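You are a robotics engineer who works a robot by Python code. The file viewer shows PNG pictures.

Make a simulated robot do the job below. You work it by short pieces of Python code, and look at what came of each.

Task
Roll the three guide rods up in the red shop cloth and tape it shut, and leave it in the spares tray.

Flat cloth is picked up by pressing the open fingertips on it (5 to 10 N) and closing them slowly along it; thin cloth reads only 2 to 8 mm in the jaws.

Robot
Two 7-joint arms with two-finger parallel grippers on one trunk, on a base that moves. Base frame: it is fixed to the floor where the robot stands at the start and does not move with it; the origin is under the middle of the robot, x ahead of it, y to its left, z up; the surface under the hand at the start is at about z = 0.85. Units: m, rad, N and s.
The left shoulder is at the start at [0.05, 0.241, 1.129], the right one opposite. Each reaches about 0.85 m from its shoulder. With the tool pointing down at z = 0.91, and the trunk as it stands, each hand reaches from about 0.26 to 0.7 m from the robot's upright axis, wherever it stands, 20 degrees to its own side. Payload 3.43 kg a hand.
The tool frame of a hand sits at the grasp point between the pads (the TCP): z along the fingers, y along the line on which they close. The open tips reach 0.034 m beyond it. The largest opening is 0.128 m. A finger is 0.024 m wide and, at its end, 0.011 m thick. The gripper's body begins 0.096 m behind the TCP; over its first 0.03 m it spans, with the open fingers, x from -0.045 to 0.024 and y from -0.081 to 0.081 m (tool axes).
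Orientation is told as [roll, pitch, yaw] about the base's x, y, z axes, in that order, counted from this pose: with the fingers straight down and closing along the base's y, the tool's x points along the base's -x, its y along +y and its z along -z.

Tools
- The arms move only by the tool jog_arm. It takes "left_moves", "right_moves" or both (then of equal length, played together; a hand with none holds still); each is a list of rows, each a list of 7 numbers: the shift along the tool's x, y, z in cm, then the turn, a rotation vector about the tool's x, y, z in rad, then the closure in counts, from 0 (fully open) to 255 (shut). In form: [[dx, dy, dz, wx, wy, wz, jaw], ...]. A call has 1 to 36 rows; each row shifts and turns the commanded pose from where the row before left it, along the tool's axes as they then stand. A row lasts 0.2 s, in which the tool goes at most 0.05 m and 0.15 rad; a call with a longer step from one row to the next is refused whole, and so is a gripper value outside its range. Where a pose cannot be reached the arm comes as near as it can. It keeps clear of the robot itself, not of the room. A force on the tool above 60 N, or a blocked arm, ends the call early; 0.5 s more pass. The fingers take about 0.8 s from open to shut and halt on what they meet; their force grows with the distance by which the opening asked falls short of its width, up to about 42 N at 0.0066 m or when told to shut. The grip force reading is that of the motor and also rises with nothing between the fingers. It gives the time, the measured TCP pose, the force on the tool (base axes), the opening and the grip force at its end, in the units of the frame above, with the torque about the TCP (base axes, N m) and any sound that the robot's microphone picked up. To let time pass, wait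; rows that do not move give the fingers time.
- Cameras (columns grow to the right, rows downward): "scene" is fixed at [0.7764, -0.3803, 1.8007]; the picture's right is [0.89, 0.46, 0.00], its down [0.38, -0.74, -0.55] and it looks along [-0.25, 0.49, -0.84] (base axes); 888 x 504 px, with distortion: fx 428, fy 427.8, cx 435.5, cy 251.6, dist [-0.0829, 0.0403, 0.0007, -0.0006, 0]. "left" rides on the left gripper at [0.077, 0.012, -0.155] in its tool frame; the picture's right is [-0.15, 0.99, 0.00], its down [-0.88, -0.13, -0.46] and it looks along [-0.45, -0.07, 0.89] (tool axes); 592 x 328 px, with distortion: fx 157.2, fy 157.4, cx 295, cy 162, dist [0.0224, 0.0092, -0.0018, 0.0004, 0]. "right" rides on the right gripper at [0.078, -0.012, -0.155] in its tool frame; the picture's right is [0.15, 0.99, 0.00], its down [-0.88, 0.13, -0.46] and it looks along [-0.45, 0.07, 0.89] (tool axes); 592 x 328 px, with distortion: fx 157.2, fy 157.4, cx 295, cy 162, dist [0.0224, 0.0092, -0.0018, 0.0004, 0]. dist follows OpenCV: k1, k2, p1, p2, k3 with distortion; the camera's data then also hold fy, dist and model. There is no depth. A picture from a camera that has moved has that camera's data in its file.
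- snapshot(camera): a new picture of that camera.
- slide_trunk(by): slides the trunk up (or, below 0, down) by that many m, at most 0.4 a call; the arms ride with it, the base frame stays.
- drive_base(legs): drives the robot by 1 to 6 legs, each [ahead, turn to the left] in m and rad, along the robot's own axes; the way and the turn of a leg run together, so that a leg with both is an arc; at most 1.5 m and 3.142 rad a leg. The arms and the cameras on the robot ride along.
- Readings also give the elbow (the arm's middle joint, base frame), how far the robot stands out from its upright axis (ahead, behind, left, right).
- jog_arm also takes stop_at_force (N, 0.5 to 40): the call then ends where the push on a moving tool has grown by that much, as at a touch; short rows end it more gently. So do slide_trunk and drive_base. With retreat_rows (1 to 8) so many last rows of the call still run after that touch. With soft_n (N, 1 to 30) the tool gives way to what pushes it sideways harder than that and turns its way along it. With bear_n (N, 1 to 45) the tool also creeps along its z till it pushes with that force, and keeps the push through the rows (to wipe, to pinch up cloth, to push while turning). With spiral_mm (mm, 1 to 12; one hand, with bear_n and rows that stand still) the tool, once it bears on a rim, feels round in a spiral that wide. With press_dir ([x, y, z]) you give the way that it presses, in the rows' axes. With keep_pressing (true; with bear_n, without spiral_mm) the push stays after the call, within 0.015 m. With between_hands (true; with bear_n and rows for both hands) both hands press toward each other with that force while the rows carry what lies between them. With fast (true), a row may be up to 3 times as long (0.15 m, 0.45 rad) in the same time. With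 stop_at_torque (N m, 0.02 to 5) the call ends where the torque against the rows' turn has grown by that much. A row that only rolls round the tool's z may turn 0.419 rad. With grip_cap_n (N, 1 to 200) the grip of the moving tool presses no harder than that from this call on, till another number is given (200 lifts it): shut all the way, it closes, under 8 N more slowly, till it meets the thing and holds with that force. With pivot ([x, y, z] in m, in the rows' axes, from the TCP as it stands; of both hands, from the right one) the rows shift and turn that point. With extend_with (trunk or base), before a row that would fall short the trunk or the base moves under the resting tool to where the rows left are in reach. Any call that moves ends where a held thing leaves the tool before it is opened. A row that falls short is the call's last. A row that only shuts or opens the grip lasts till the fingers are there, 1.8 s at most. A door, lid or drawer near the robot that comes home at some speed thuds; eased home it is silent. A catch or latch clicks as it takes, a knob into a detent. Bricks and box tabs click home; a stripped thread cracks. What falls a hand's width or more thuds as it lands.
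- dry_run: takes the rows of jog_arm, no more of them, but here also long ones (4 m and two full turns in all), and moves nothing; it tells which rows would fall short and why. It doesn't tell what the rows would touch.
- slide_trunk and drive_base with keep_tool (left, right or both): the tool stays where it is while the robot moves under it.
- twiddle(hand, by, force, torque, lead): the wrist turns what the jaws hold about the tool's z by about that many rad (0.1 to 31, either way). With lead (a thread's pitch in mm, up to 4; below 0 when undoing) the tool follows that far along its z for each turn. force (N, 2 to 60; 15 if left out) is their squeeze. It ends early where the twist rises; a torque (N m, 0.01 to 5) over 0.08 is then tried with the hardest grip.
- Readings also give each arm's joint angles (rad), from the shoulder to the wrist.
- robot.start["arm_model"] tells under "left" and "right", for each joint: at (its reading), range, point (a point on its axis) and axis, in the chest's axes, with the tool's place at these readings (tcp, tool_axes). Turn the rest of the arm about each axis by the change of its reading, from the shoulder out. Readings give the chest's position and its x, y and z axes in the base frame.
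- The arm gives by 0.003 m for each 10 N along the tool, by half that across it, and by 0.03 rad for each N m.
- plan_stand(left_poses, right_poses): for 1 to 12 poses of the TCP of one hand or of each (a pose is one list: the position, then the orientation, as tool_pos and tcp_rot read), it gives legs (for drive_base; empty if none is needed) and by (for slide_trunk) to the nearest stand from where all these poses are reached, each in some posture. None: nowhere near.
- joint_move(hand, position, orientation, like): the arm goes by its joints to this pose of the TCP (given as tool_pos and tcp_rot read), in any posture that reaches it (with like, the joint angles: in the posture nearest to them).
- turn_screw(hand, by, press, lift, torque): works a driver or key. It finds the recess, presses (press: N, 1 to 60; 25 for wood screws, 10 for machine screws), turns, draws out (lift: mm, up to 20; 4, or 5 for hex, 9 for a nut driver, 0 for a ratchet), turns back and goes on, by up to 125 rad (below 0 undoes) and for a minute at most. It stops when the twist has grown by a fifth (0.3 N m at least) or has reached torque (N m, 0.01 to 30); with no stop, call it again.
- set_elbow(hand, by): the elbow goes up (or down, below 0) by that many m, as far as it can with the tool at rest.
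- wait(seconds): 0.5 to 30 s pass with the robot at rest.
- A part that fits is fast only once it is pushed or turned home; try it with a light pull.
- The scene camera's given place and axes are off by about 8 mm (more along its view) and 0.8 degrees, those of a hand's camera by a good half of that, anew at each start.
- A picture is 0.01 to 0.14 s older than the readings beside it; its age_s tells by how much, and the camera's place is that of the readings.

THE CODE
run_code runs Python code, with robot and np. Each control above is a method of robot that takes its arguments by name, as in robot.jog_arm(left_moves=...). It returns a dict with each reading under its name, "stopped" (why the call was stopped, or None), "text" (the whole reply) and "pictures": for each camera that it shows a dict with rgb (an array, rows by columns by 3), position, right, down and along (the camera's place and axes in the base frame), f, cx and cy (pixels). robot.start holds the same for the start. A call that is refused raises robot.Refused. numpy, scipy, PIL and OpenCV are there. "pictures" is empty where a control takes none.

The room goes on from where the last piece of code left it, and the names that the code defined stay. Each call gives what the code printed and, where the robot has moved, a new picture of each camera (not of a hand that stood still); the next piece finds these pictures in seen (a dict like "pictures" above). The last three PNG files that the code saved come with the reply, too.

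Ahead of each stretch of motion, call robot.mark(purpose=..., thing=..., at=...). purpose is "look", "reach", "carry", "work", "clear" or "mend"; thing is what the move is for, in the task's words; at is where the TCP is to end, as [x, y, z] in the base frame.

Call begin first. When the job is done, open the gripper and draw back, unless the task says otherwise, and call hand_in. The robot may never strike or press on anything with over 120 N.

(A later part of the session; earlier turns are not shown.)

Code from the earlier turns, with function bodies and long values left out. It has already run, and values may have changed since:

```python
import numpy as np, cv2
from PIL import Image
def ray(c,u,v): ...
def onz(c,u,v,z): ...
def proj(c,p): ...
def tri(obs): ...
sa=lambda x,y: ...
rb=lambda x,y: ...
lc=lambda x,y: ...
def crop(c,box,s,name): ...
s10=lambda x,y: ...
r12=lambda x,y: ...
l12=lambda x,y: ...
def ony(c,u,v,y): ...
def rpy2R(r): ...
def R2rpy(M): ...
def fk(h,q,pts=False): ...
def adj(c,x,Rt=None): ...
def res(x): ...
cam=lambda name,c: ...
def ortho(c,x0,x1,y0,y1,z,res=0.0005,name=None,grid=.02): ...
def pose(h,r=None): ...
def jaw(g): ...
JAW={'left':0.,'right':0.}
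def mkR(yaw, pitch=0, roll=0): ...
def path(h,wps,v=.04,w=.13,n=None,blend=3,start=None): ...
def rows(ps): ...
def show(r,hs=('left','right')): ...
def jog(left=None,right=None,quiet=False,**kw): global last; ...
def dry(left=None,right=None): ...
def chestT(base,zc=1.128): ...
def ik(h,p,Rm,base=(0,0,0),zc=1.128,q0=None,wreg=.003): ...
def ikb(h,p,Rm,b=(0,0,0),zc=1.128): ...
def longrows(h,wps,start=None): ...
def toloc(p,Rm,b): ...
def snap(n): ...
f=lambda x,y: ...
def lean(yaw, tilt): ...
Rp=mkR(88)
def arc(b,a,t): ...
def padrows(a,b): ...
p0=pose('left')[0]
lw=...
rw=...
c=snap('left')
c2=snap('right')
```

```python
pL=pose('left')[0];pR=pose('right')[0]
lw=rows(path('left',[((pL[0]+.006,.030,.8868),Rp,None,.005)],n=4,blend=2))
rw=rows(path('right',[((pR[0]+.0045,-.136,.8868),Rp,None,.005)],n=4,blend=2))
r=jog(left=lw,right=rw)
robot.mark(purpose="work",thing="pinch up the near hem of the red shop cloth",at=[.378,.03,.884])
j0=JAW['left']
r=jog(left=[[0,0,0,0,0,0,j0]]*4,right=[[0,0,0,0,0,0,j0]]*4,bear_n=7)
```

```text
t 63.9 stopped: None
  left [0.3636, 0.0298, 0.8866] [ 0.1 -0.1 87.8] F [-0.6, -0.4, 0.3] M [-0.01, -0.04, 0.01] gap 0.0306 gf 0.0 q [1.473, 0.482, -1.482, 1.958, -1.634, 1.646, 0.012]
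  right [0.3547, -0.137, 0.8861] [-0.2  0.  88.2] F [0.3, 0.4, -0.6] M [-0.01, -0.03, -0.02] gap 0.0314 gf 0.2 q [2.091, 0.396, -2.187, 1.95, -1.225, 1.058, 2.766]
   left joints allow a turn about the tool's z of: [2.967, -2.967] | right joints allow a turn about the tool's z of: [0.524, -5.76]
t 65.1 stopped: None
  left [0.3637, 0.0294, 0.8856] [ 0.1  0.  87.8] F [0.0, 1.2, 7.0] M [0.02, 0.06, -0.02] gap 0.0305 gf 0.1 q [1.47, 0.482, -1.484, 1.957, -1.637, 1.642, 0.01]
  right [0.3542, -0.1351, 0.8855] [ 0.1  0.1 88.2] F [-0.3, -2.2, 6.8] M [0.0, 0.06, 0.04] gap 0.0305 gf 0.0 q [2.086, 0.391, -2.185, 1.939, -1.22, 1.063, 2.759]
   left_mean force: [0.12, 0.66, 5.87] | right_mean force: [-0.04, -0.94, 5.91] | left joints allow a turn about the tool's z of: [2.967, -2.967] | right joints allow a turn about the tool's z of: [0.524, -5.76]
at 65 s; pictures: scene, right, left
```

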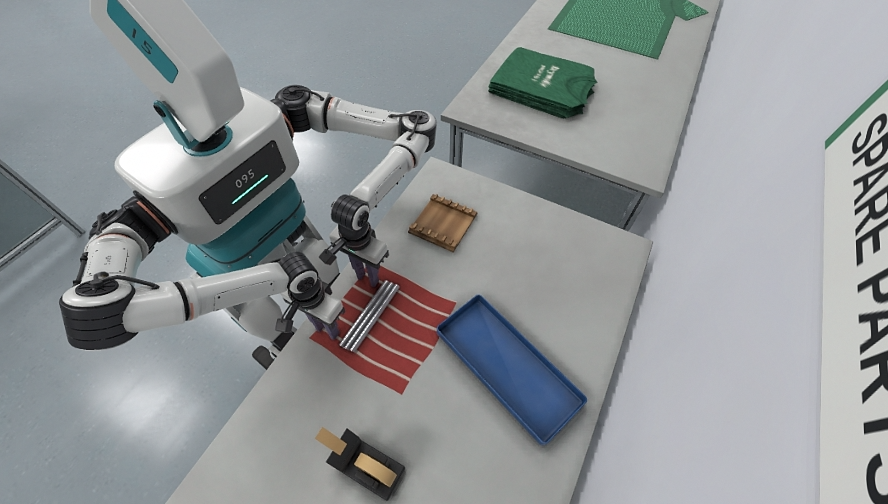

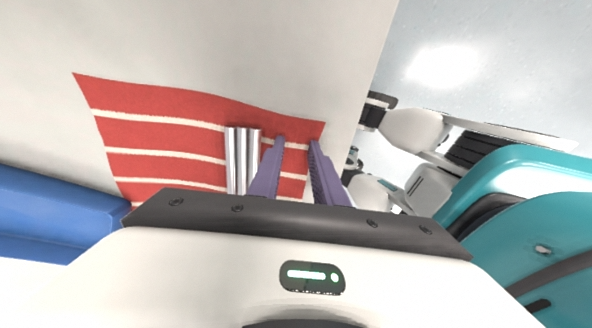

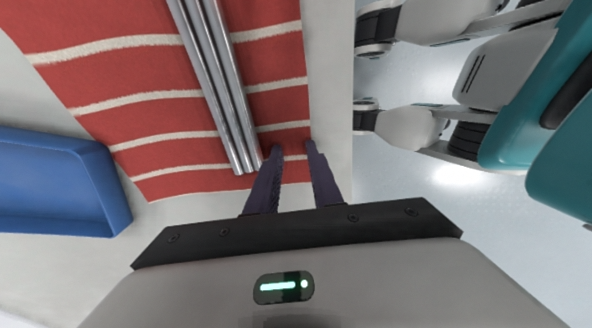

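```python
gs=[.026,.022,.018,.014,.010,.006,.002,0,0,0]
sh=[0,.2,.2,.2,.2,.2,.2,.1,0,0]
m=[[0,-s_,0,0,0,0,int(round(jaw(g)))] for g,s_ in zip(gs,sh)]
r=jog(left=m,right=m,bear_n=7)
c=snap('left');crop(c,(170,30,370,210),6,'a.png')
c2=snap('right');crop(c2,(200,80,360,210),7,'b.png')
s=snap('scene');crop(s,(290,240,450,380),7,'c.png')
```

```text
t 68.0 stopped: None
  left [0.3762, 0.0292, 0.886] [-0.2 -0.1 87.5] F [-1.2, -0.4, 6.8] M [-0.01, 0.1, 0.02] gap 0.0019 gf 5.8 q [1.471, 0.478, -1.484, 1.916, -1.639, 1.641, -0.03]
  right [0.367, -0.1369, 0.8835] [ 0.  -0.1 88.1] F [-1.6, 0.4, 7.7] M [0.02, 0.11, 0.0] gap 0.0018 gf 42.1 q [2.068, 0.38, -2.18, 1.89, -1.211, 1.073, 2.726]
   left_mean force: [-1.45, -0.1, 6.63] | right_mean force: [-1.49, -0.26, 7.19] | left joints allow a turn about the tool's z of: [2.967, -2.967] | right joints allow a turn about the tool's z of: [0.524, -5.76]
at 69 s; pictures: scene, right, left, a.png, b.png, c.png
```

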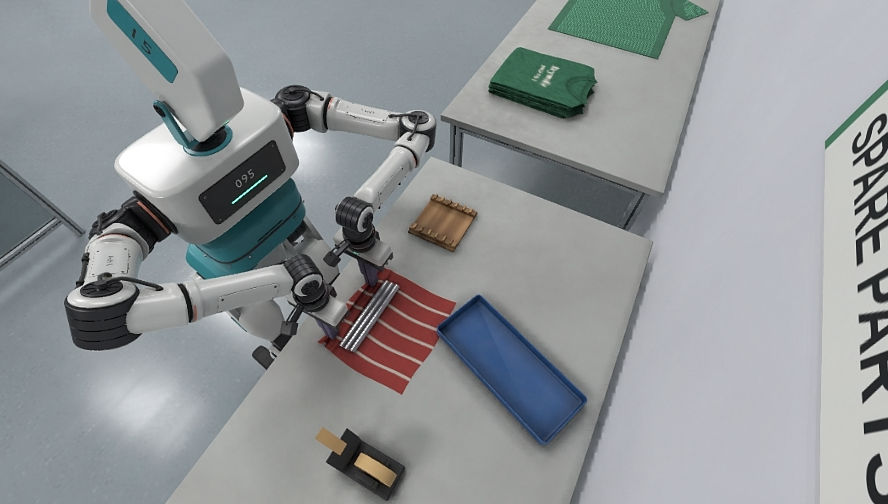

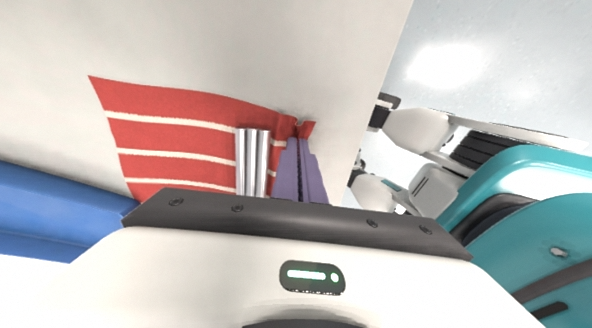

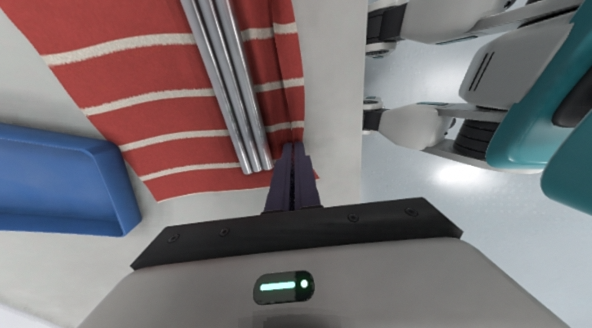

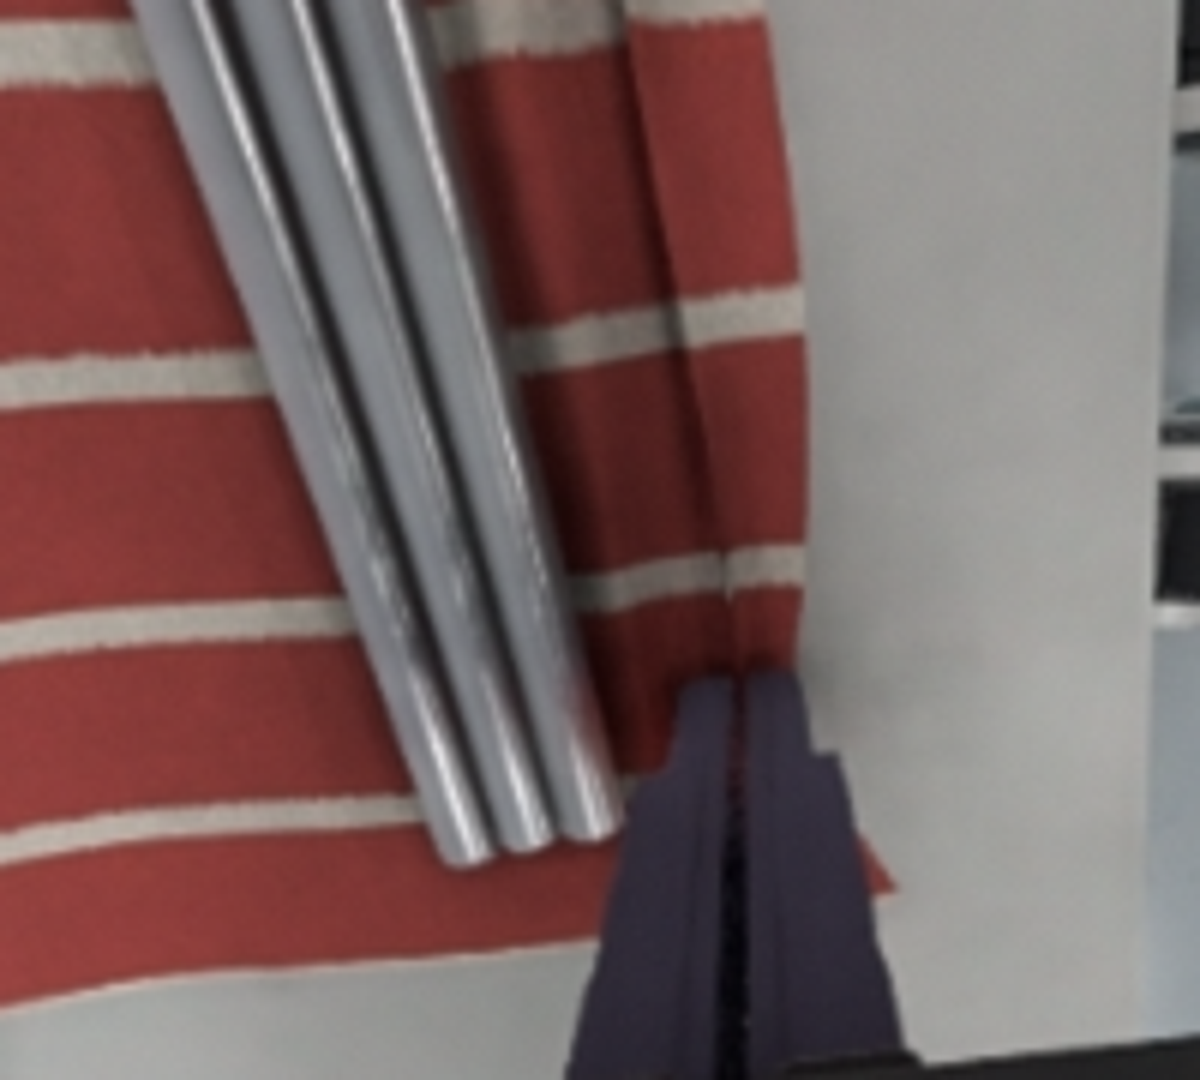

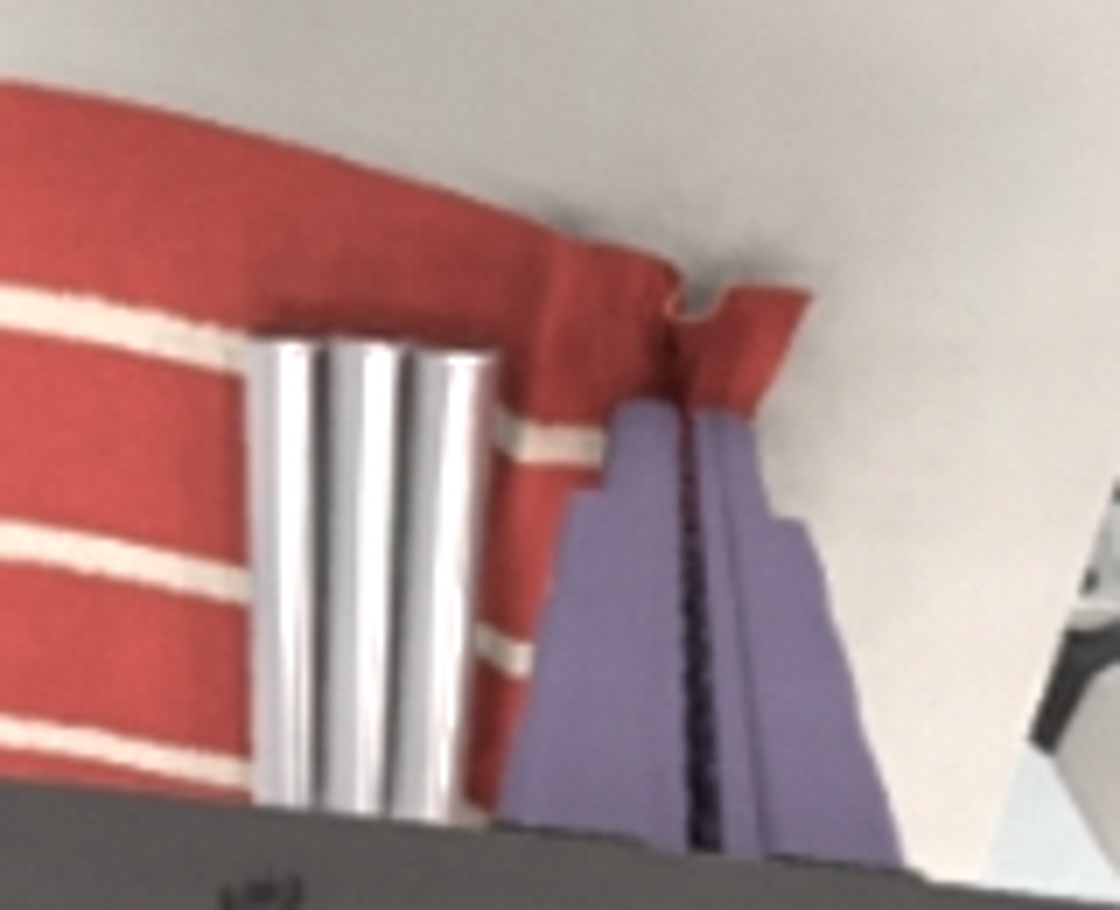

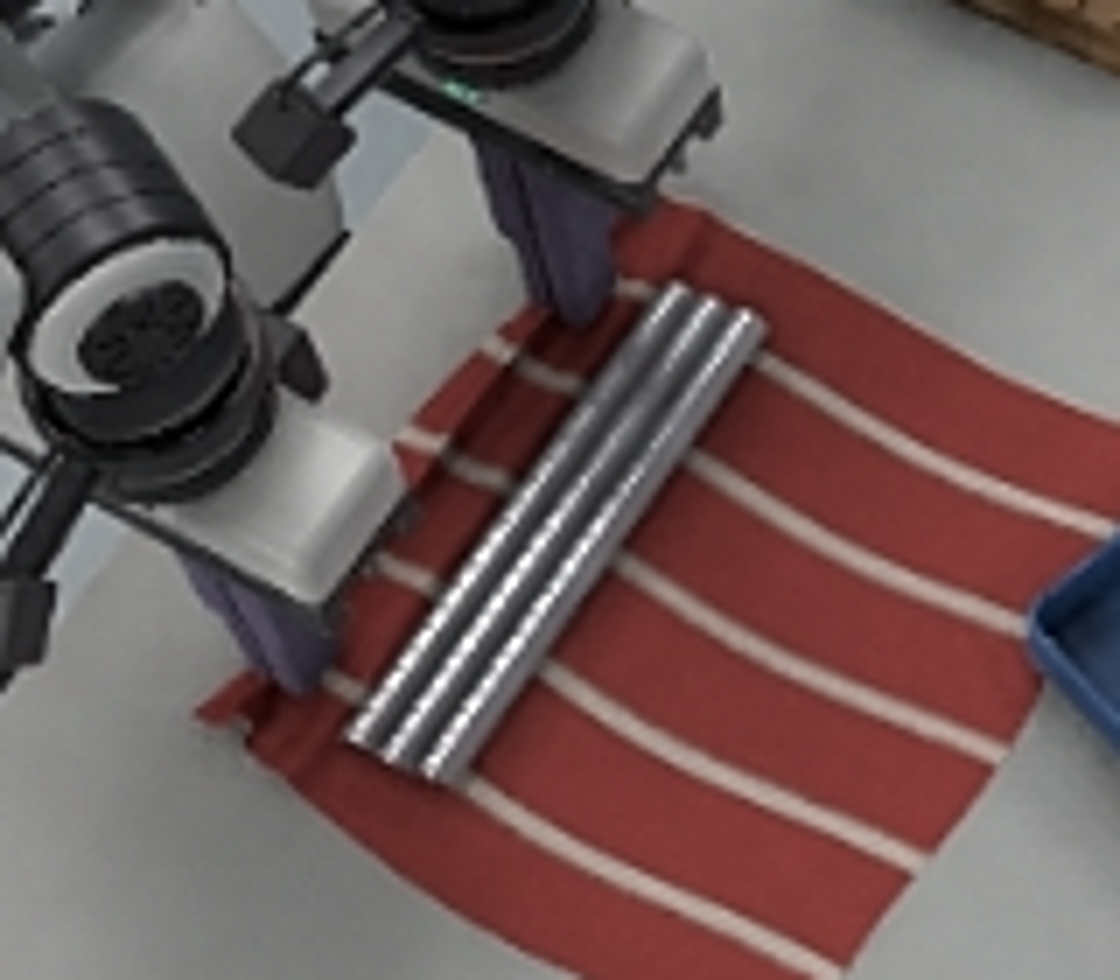

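```python
def arcpath(h,xr,y,pts_,n):
    return rows(path(h,[((xr+dx,y,z+.034),Rp,None,.006) for dx,z in pts_],n=n,blend=2))
P_=[(-.035,.868),(-.024,.881),(-.008,.886),(.006,.882),(.014,.876)]
robot.mark(purpose="work",thing="fold the hem of the red shop cloth over the guide rods",at=[.428,.03,.91])
lw=arcpath('left',.4137,.030,P_,13);rw=arcpath('right',.407,-.1365,P_,13)
dry(left=lw,right=rw)
r=jog(left=lw,right=rw)
def views():
    global cl,cr,sc
    cl=snap('left');crop(cl,(190,10,390,210),5.5,'a.png')
    cr=snap('right');crop(cr,(210,80,370,210),7,'b.png')
    sc=snap('scene');crop(sc,(300,240,480,400),6,'c.png')
views()
```

```text
every row is in reach
t 72.0 stopped: None
  left [0.4287, 0.0296, 0.9045] [-0.1  0.1 88.1] F [-0.5, -0.3, -0.1] M [-0.01, 0.06, 0.01] gap 0.002 gf 5.8 q [1.511, 0.456, -1.454, 1.728, -1.609, 1.67, -0.188]
  right [0.422, -0.1353, 0.9076] [ 0.   0.1 88.1] F [0.2, 0.0, -0.3] M [0.01, 0.04, -0.01] gap 0.0018 gf 41.9 q [2.03, 0.328, -2.128, 1.649, -1.134, 1.178, 2.562]
   left joints allow a turn about the tool's z of: [2.793, -3.142] | right joints allow a turn about the tool's z of: [0.698, -5.585]
at 73 s; pictures: scene, right, left, a.png, b.png, c.png
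```

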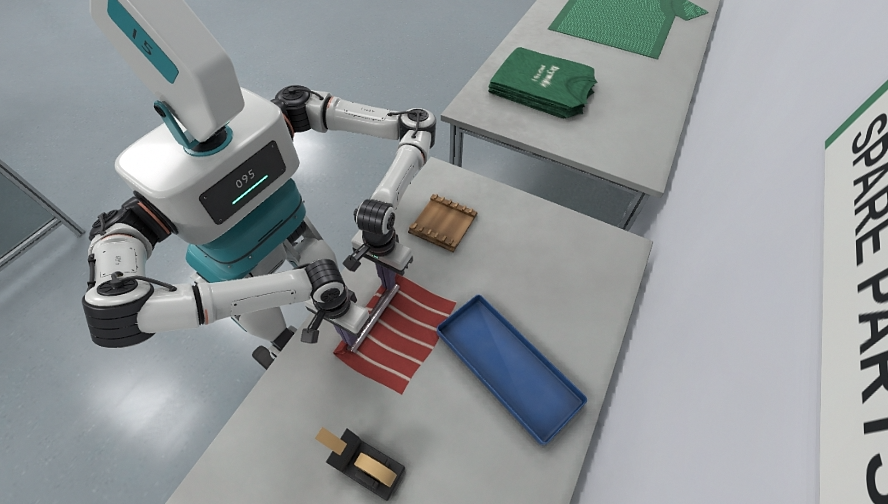

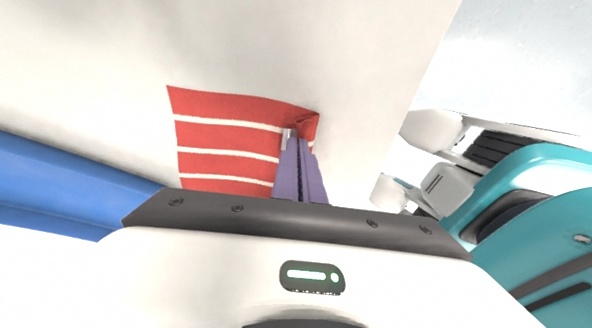

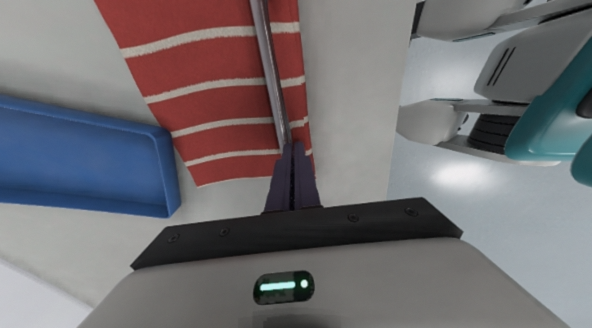

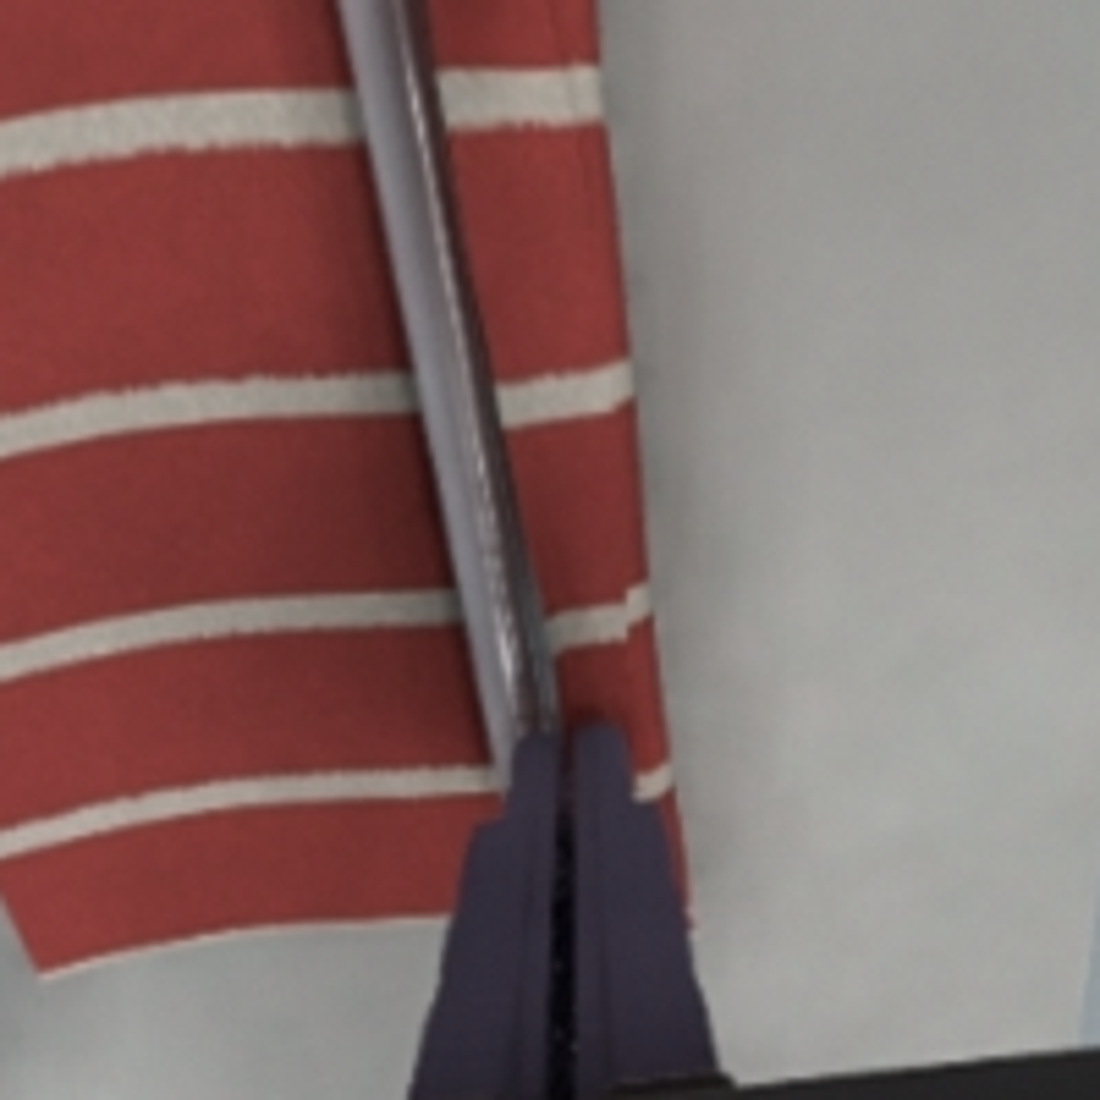

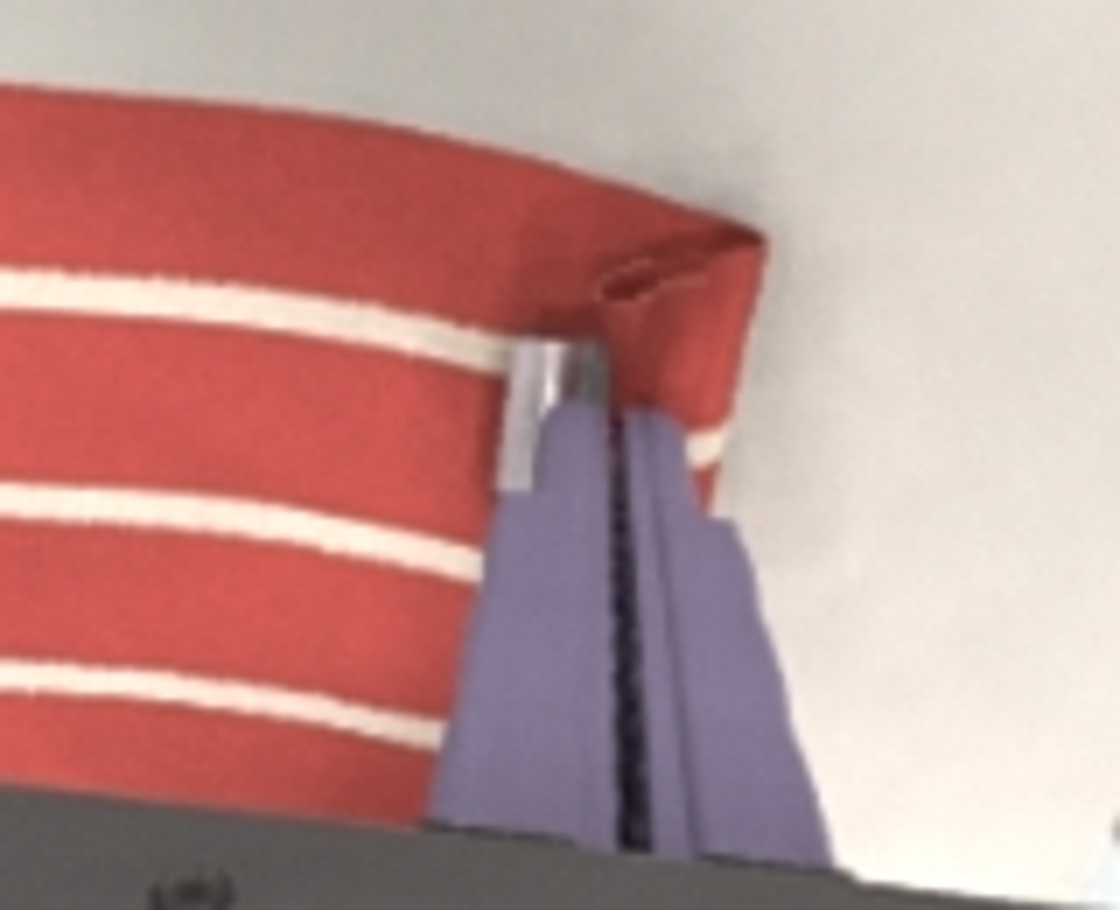

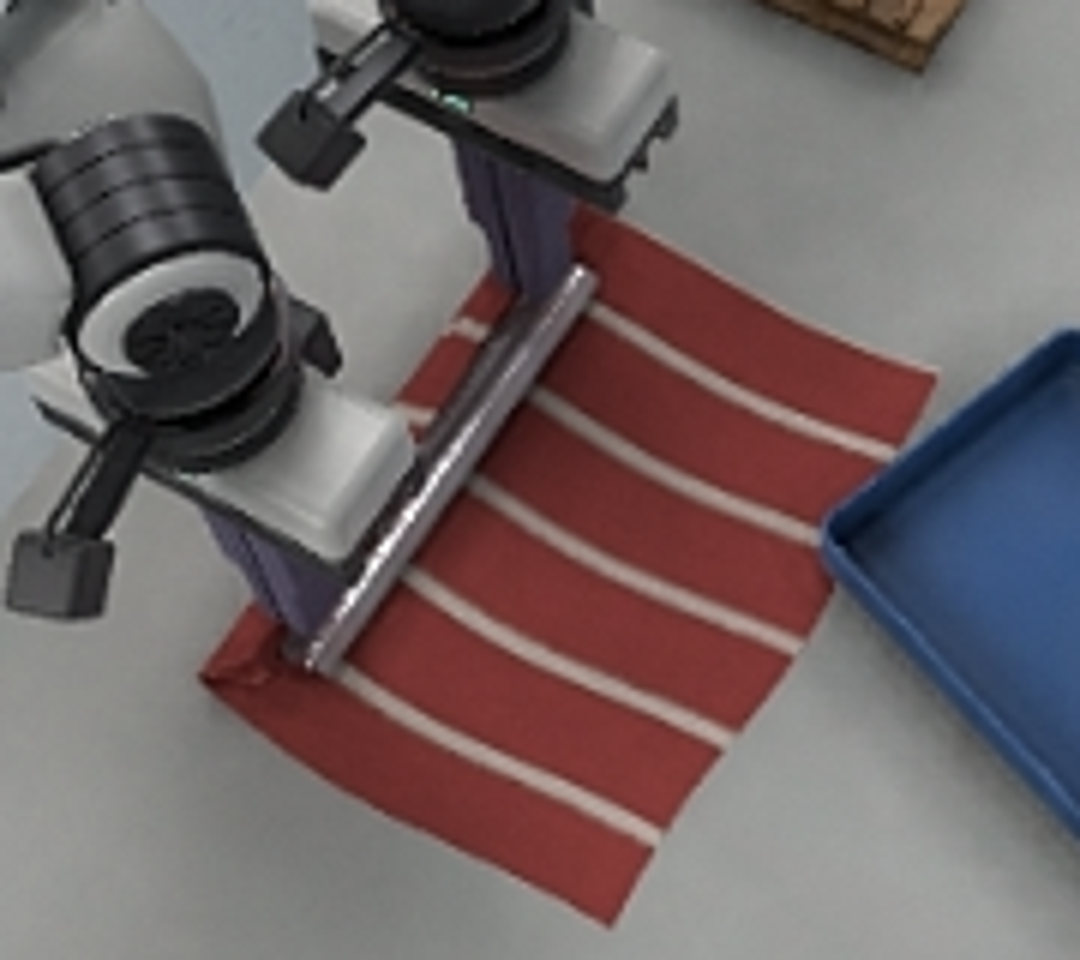

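```python
def rel(h,d,j,n,R_=None,blend=2):
    p=pose(h)[0];return rows(path(h,[(p+np.array(d),R_,j)],n=n,blend=blend))
def seq(h,L_):
    """L_: list of (d base xyz in m, gap) one row each, orientation kept"""
    Rm=pose(h)[1];return [[*map(float,Rm.T@np.array(d)*100),0,0,0,int(round(jaw(g)))] for d,g in L_]
L_=[((0,0,0),.008),((.002,0,.001),.014),((.004,0,.002),.016),((.005,0,.002),.016),((.005,0,.002),.016),((.003,0,.003),.016),((0,0,.004),.016)]
Ll=[((d[0],d[1],d[2]+(.003 if i==0 else 0)),g) for i,(d,g) in enumerate(L_)]
r=jog(left=seq('left',Ll),right=seq('right',L_))
views()
```

```text
t 77.6 stopped: None
  left [0.4469, 0.03, 0.9236] [-0.2  0.1 88.1] F [0.7, 0.1, -0.3] M [-0.02, 0.0, 0.0] gap 0.0157 gf 0.0 q [1.543, 0.44, -1.435, 1.649, -1.588, 1.696, -0.248]
  right [0.4416, -0.1375, 0.9223] [ 0.   0.1 88.1] F [0.2, -1.5, 0.0] M [0.03, -0.01, -0.03] gap 0.0165 gf 0.1 q [2.028, 0.311, -2.105, 1.559, -1.105, 1.23, 2.501]
   left joints allow a turn about the tool's z of: [2.618, -3.142] | right joints allow a turn about the tool's z of: [0.698, -5.585]
at 78 s; pictures: scene, right, left, a.png, b.png, c.png
```

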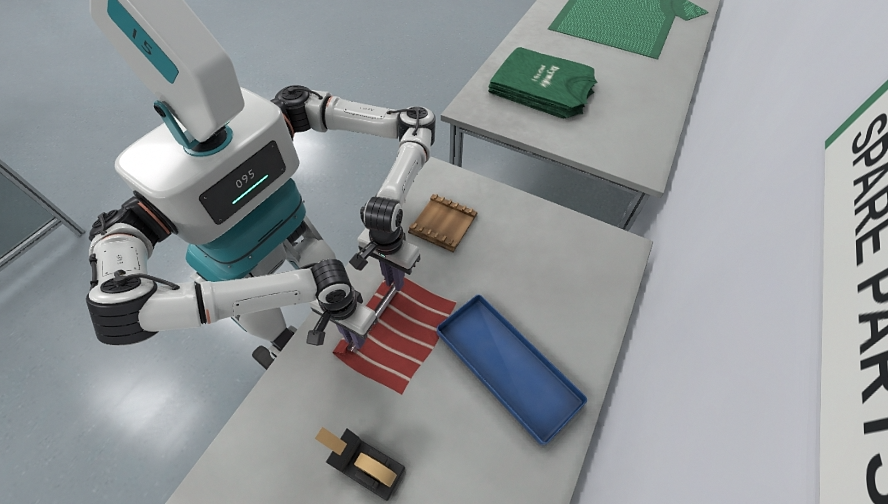

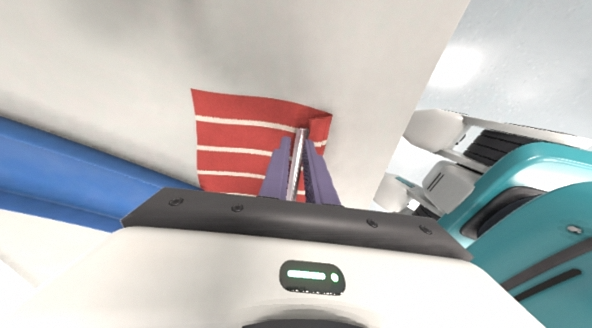

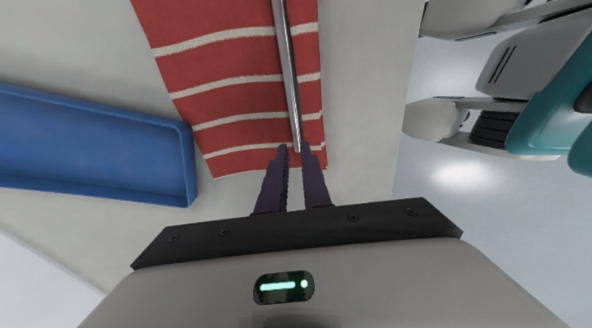

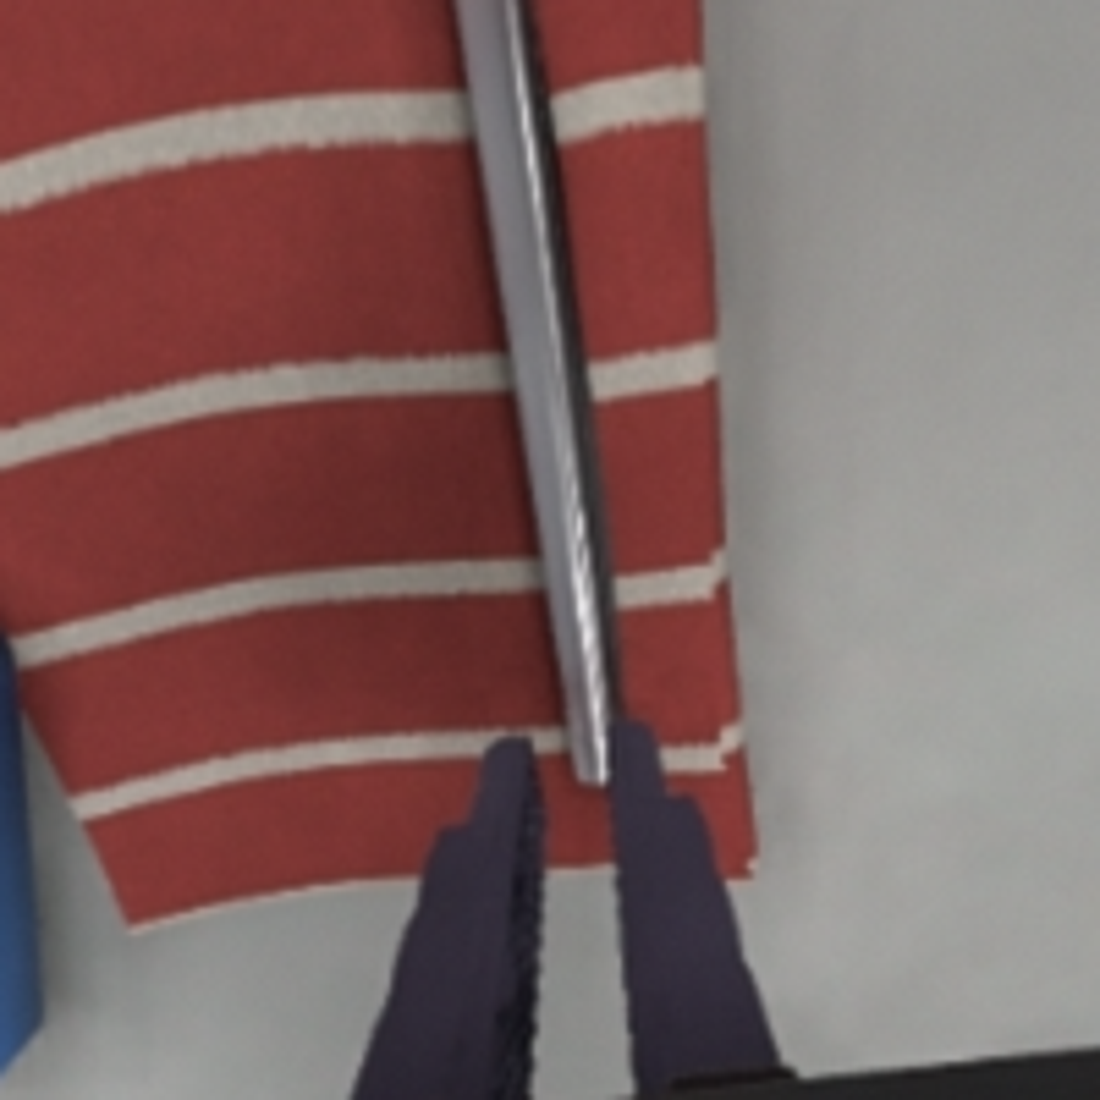

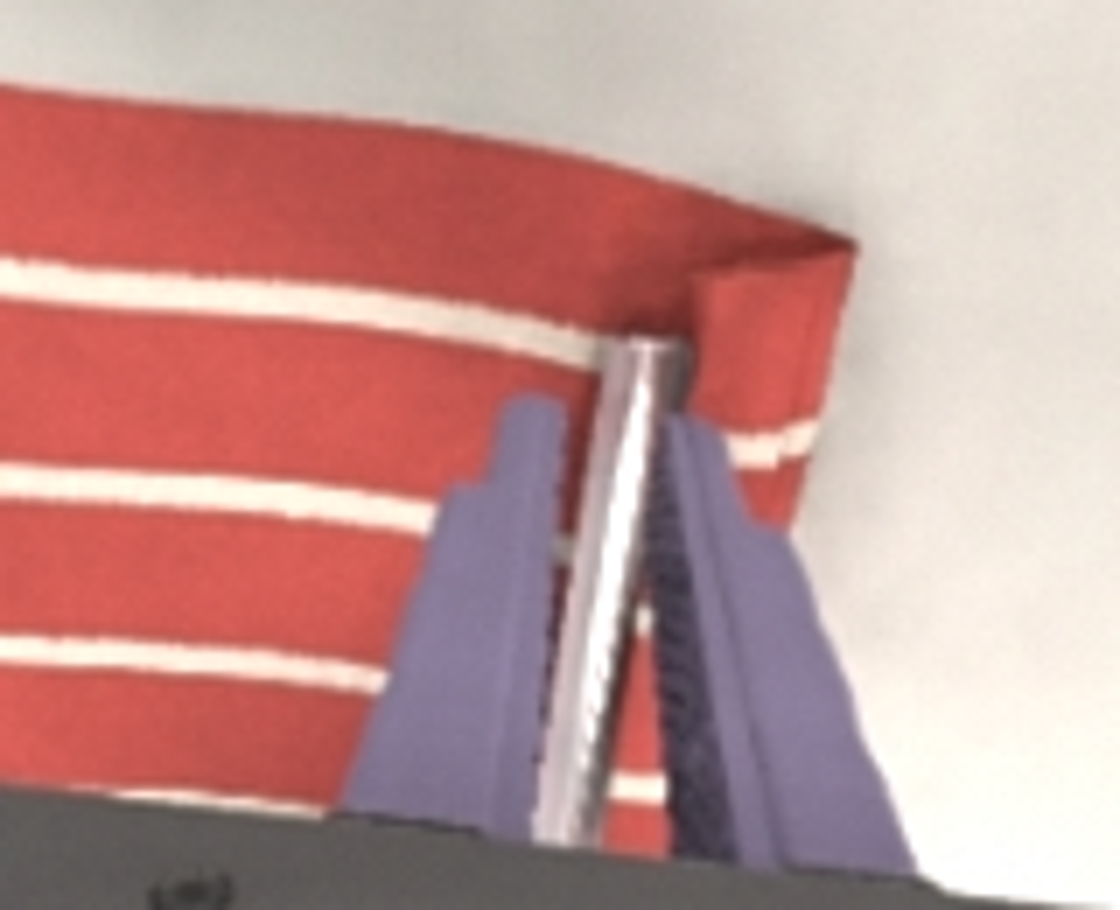

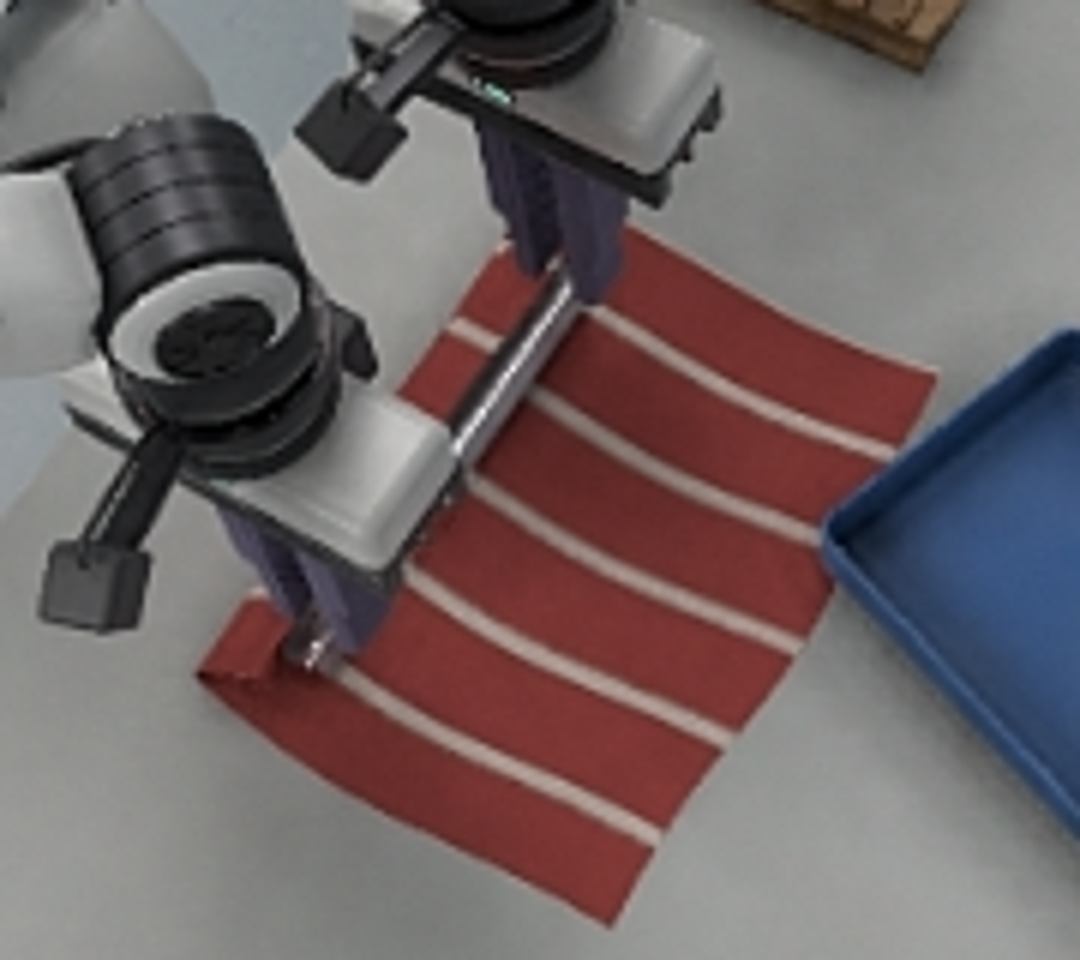

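```python
def orth2(x0,x1,z,res=.00025):
    a=ortho(cl,x0,x1,-.07,.10,z,res,None,.01);b=ortho(cr,x0,x1,-.21,-.07,z,res,None,.01)
    Image.fromarray(np.concatenate([a,b],1)).save('d.png')
orth2(.38,.50,.860)
```

```text
at 78 s; pictures: d.png
```

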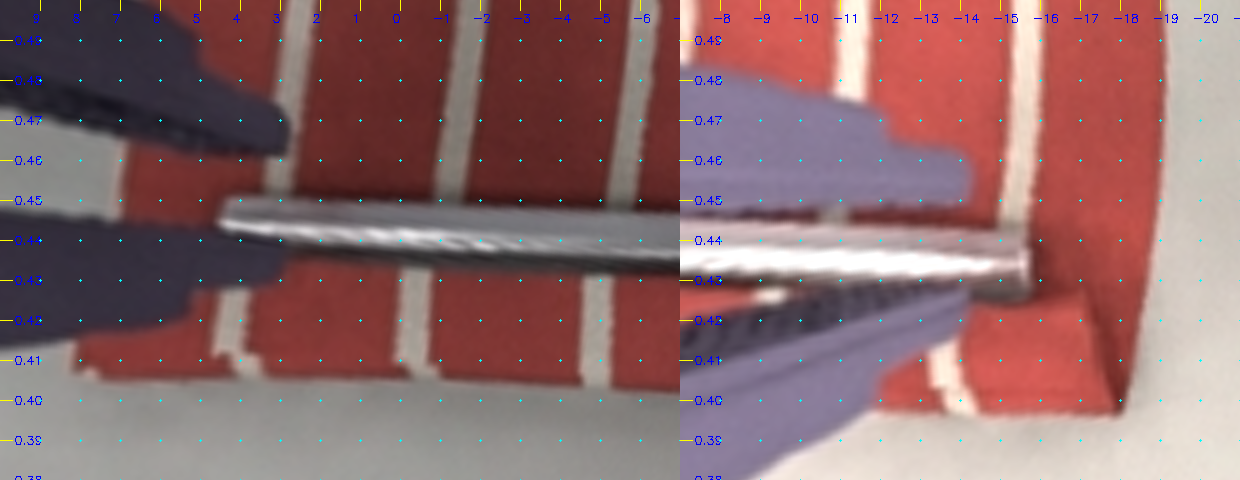

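```python
robot.mark(purpose="work",thing="roll the guide rods up in the red shop cloth",at=[.482,.028,.903])
def goto2(pl_,pr_,n,j=255,via=None,R_=None):
    out=[]
    for h,p in (('left',pl_),('right',pr_)):
        p=np.array(p);R2=Rp if R_ is None else R_
        w=[] if via is None else [(x,R2,j,.008) for x in via(pose(h)[0],p)]
        out.append(rows(path(h,w+[(p,R2,j,.006)],n=n,blend=2)))
    return out
lw,rw=goto2((.410,.030,.9045),(.405,-.1365,.9045),7,via=lambda a,b:[b+[.004,0,.012]])
r=jog(left=lw,right=rw)
m=[[0,0,0,0,0,0,255]]*3+[[0,-.25,0,0,0,0,255]]+[[0,-.45,0,0,0,0,255]]*7+[[0,-.2,0,0,0,0,255]]
r=jog(left=m,right=m,bear_n=3.5)
views()
```

```text
t 79.6 stopped: None
  left [0.4111, 0.0302, 0.9045] [ 0.3 -0.1 88.1] F [0.0, -0.3, 1.0] M [-0.03, 0.0, 0.0] gap 0.0001 gf 33.0 q [1.503, 0.464, -1.452, 1.789, -1.606, 1.674, -0.134]
  right [0.404, -0.1346, 0.9043] [-0.1  0.1 88.1] F [-0.3, 0.6, -0.4] M [-0.01, -0.03, 0.0] gap 0.0 gf 32.3 q [2.049, 0.354, -2.133, 1.735, -1.157, 1.154, 2.618]
   left joints allow a turn about the tool's z of: [2.793, -3.142] | right joints allow a turn about the tool's z of: [0.698, -5.585]
t 82.5 stopped: None
  left [0.4478, 0.0288, 0.8996] [ 0.3 -0.1 88.1] F [-0.1, 0.7, 4.4] M [-0.02, 0.01, 0.01] gap 0.0001 gf 32.7 q [1.503, 0.436, -1.457, 1.642, -1.623, 1.662, -0.253]
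  right [0.4395, -0.1357, 0.8994] [-0.1  0.1 88.1] F [1.0, 0.1, 2.7] M [-0.02, 0.02, 0.04] gap 0.0 gf 32.2 q [1.99, 0.307, -2.124, 1.573, -1.141, 1.185, 2.522]
   left joints allow a turn about the tool's z of: [2.618, -3.316] | right joints allow a turn about the tool's z of: [0.698, -5.585]
at 83 s; pictures: scene, right, left, a.png, b.png, c.png
```

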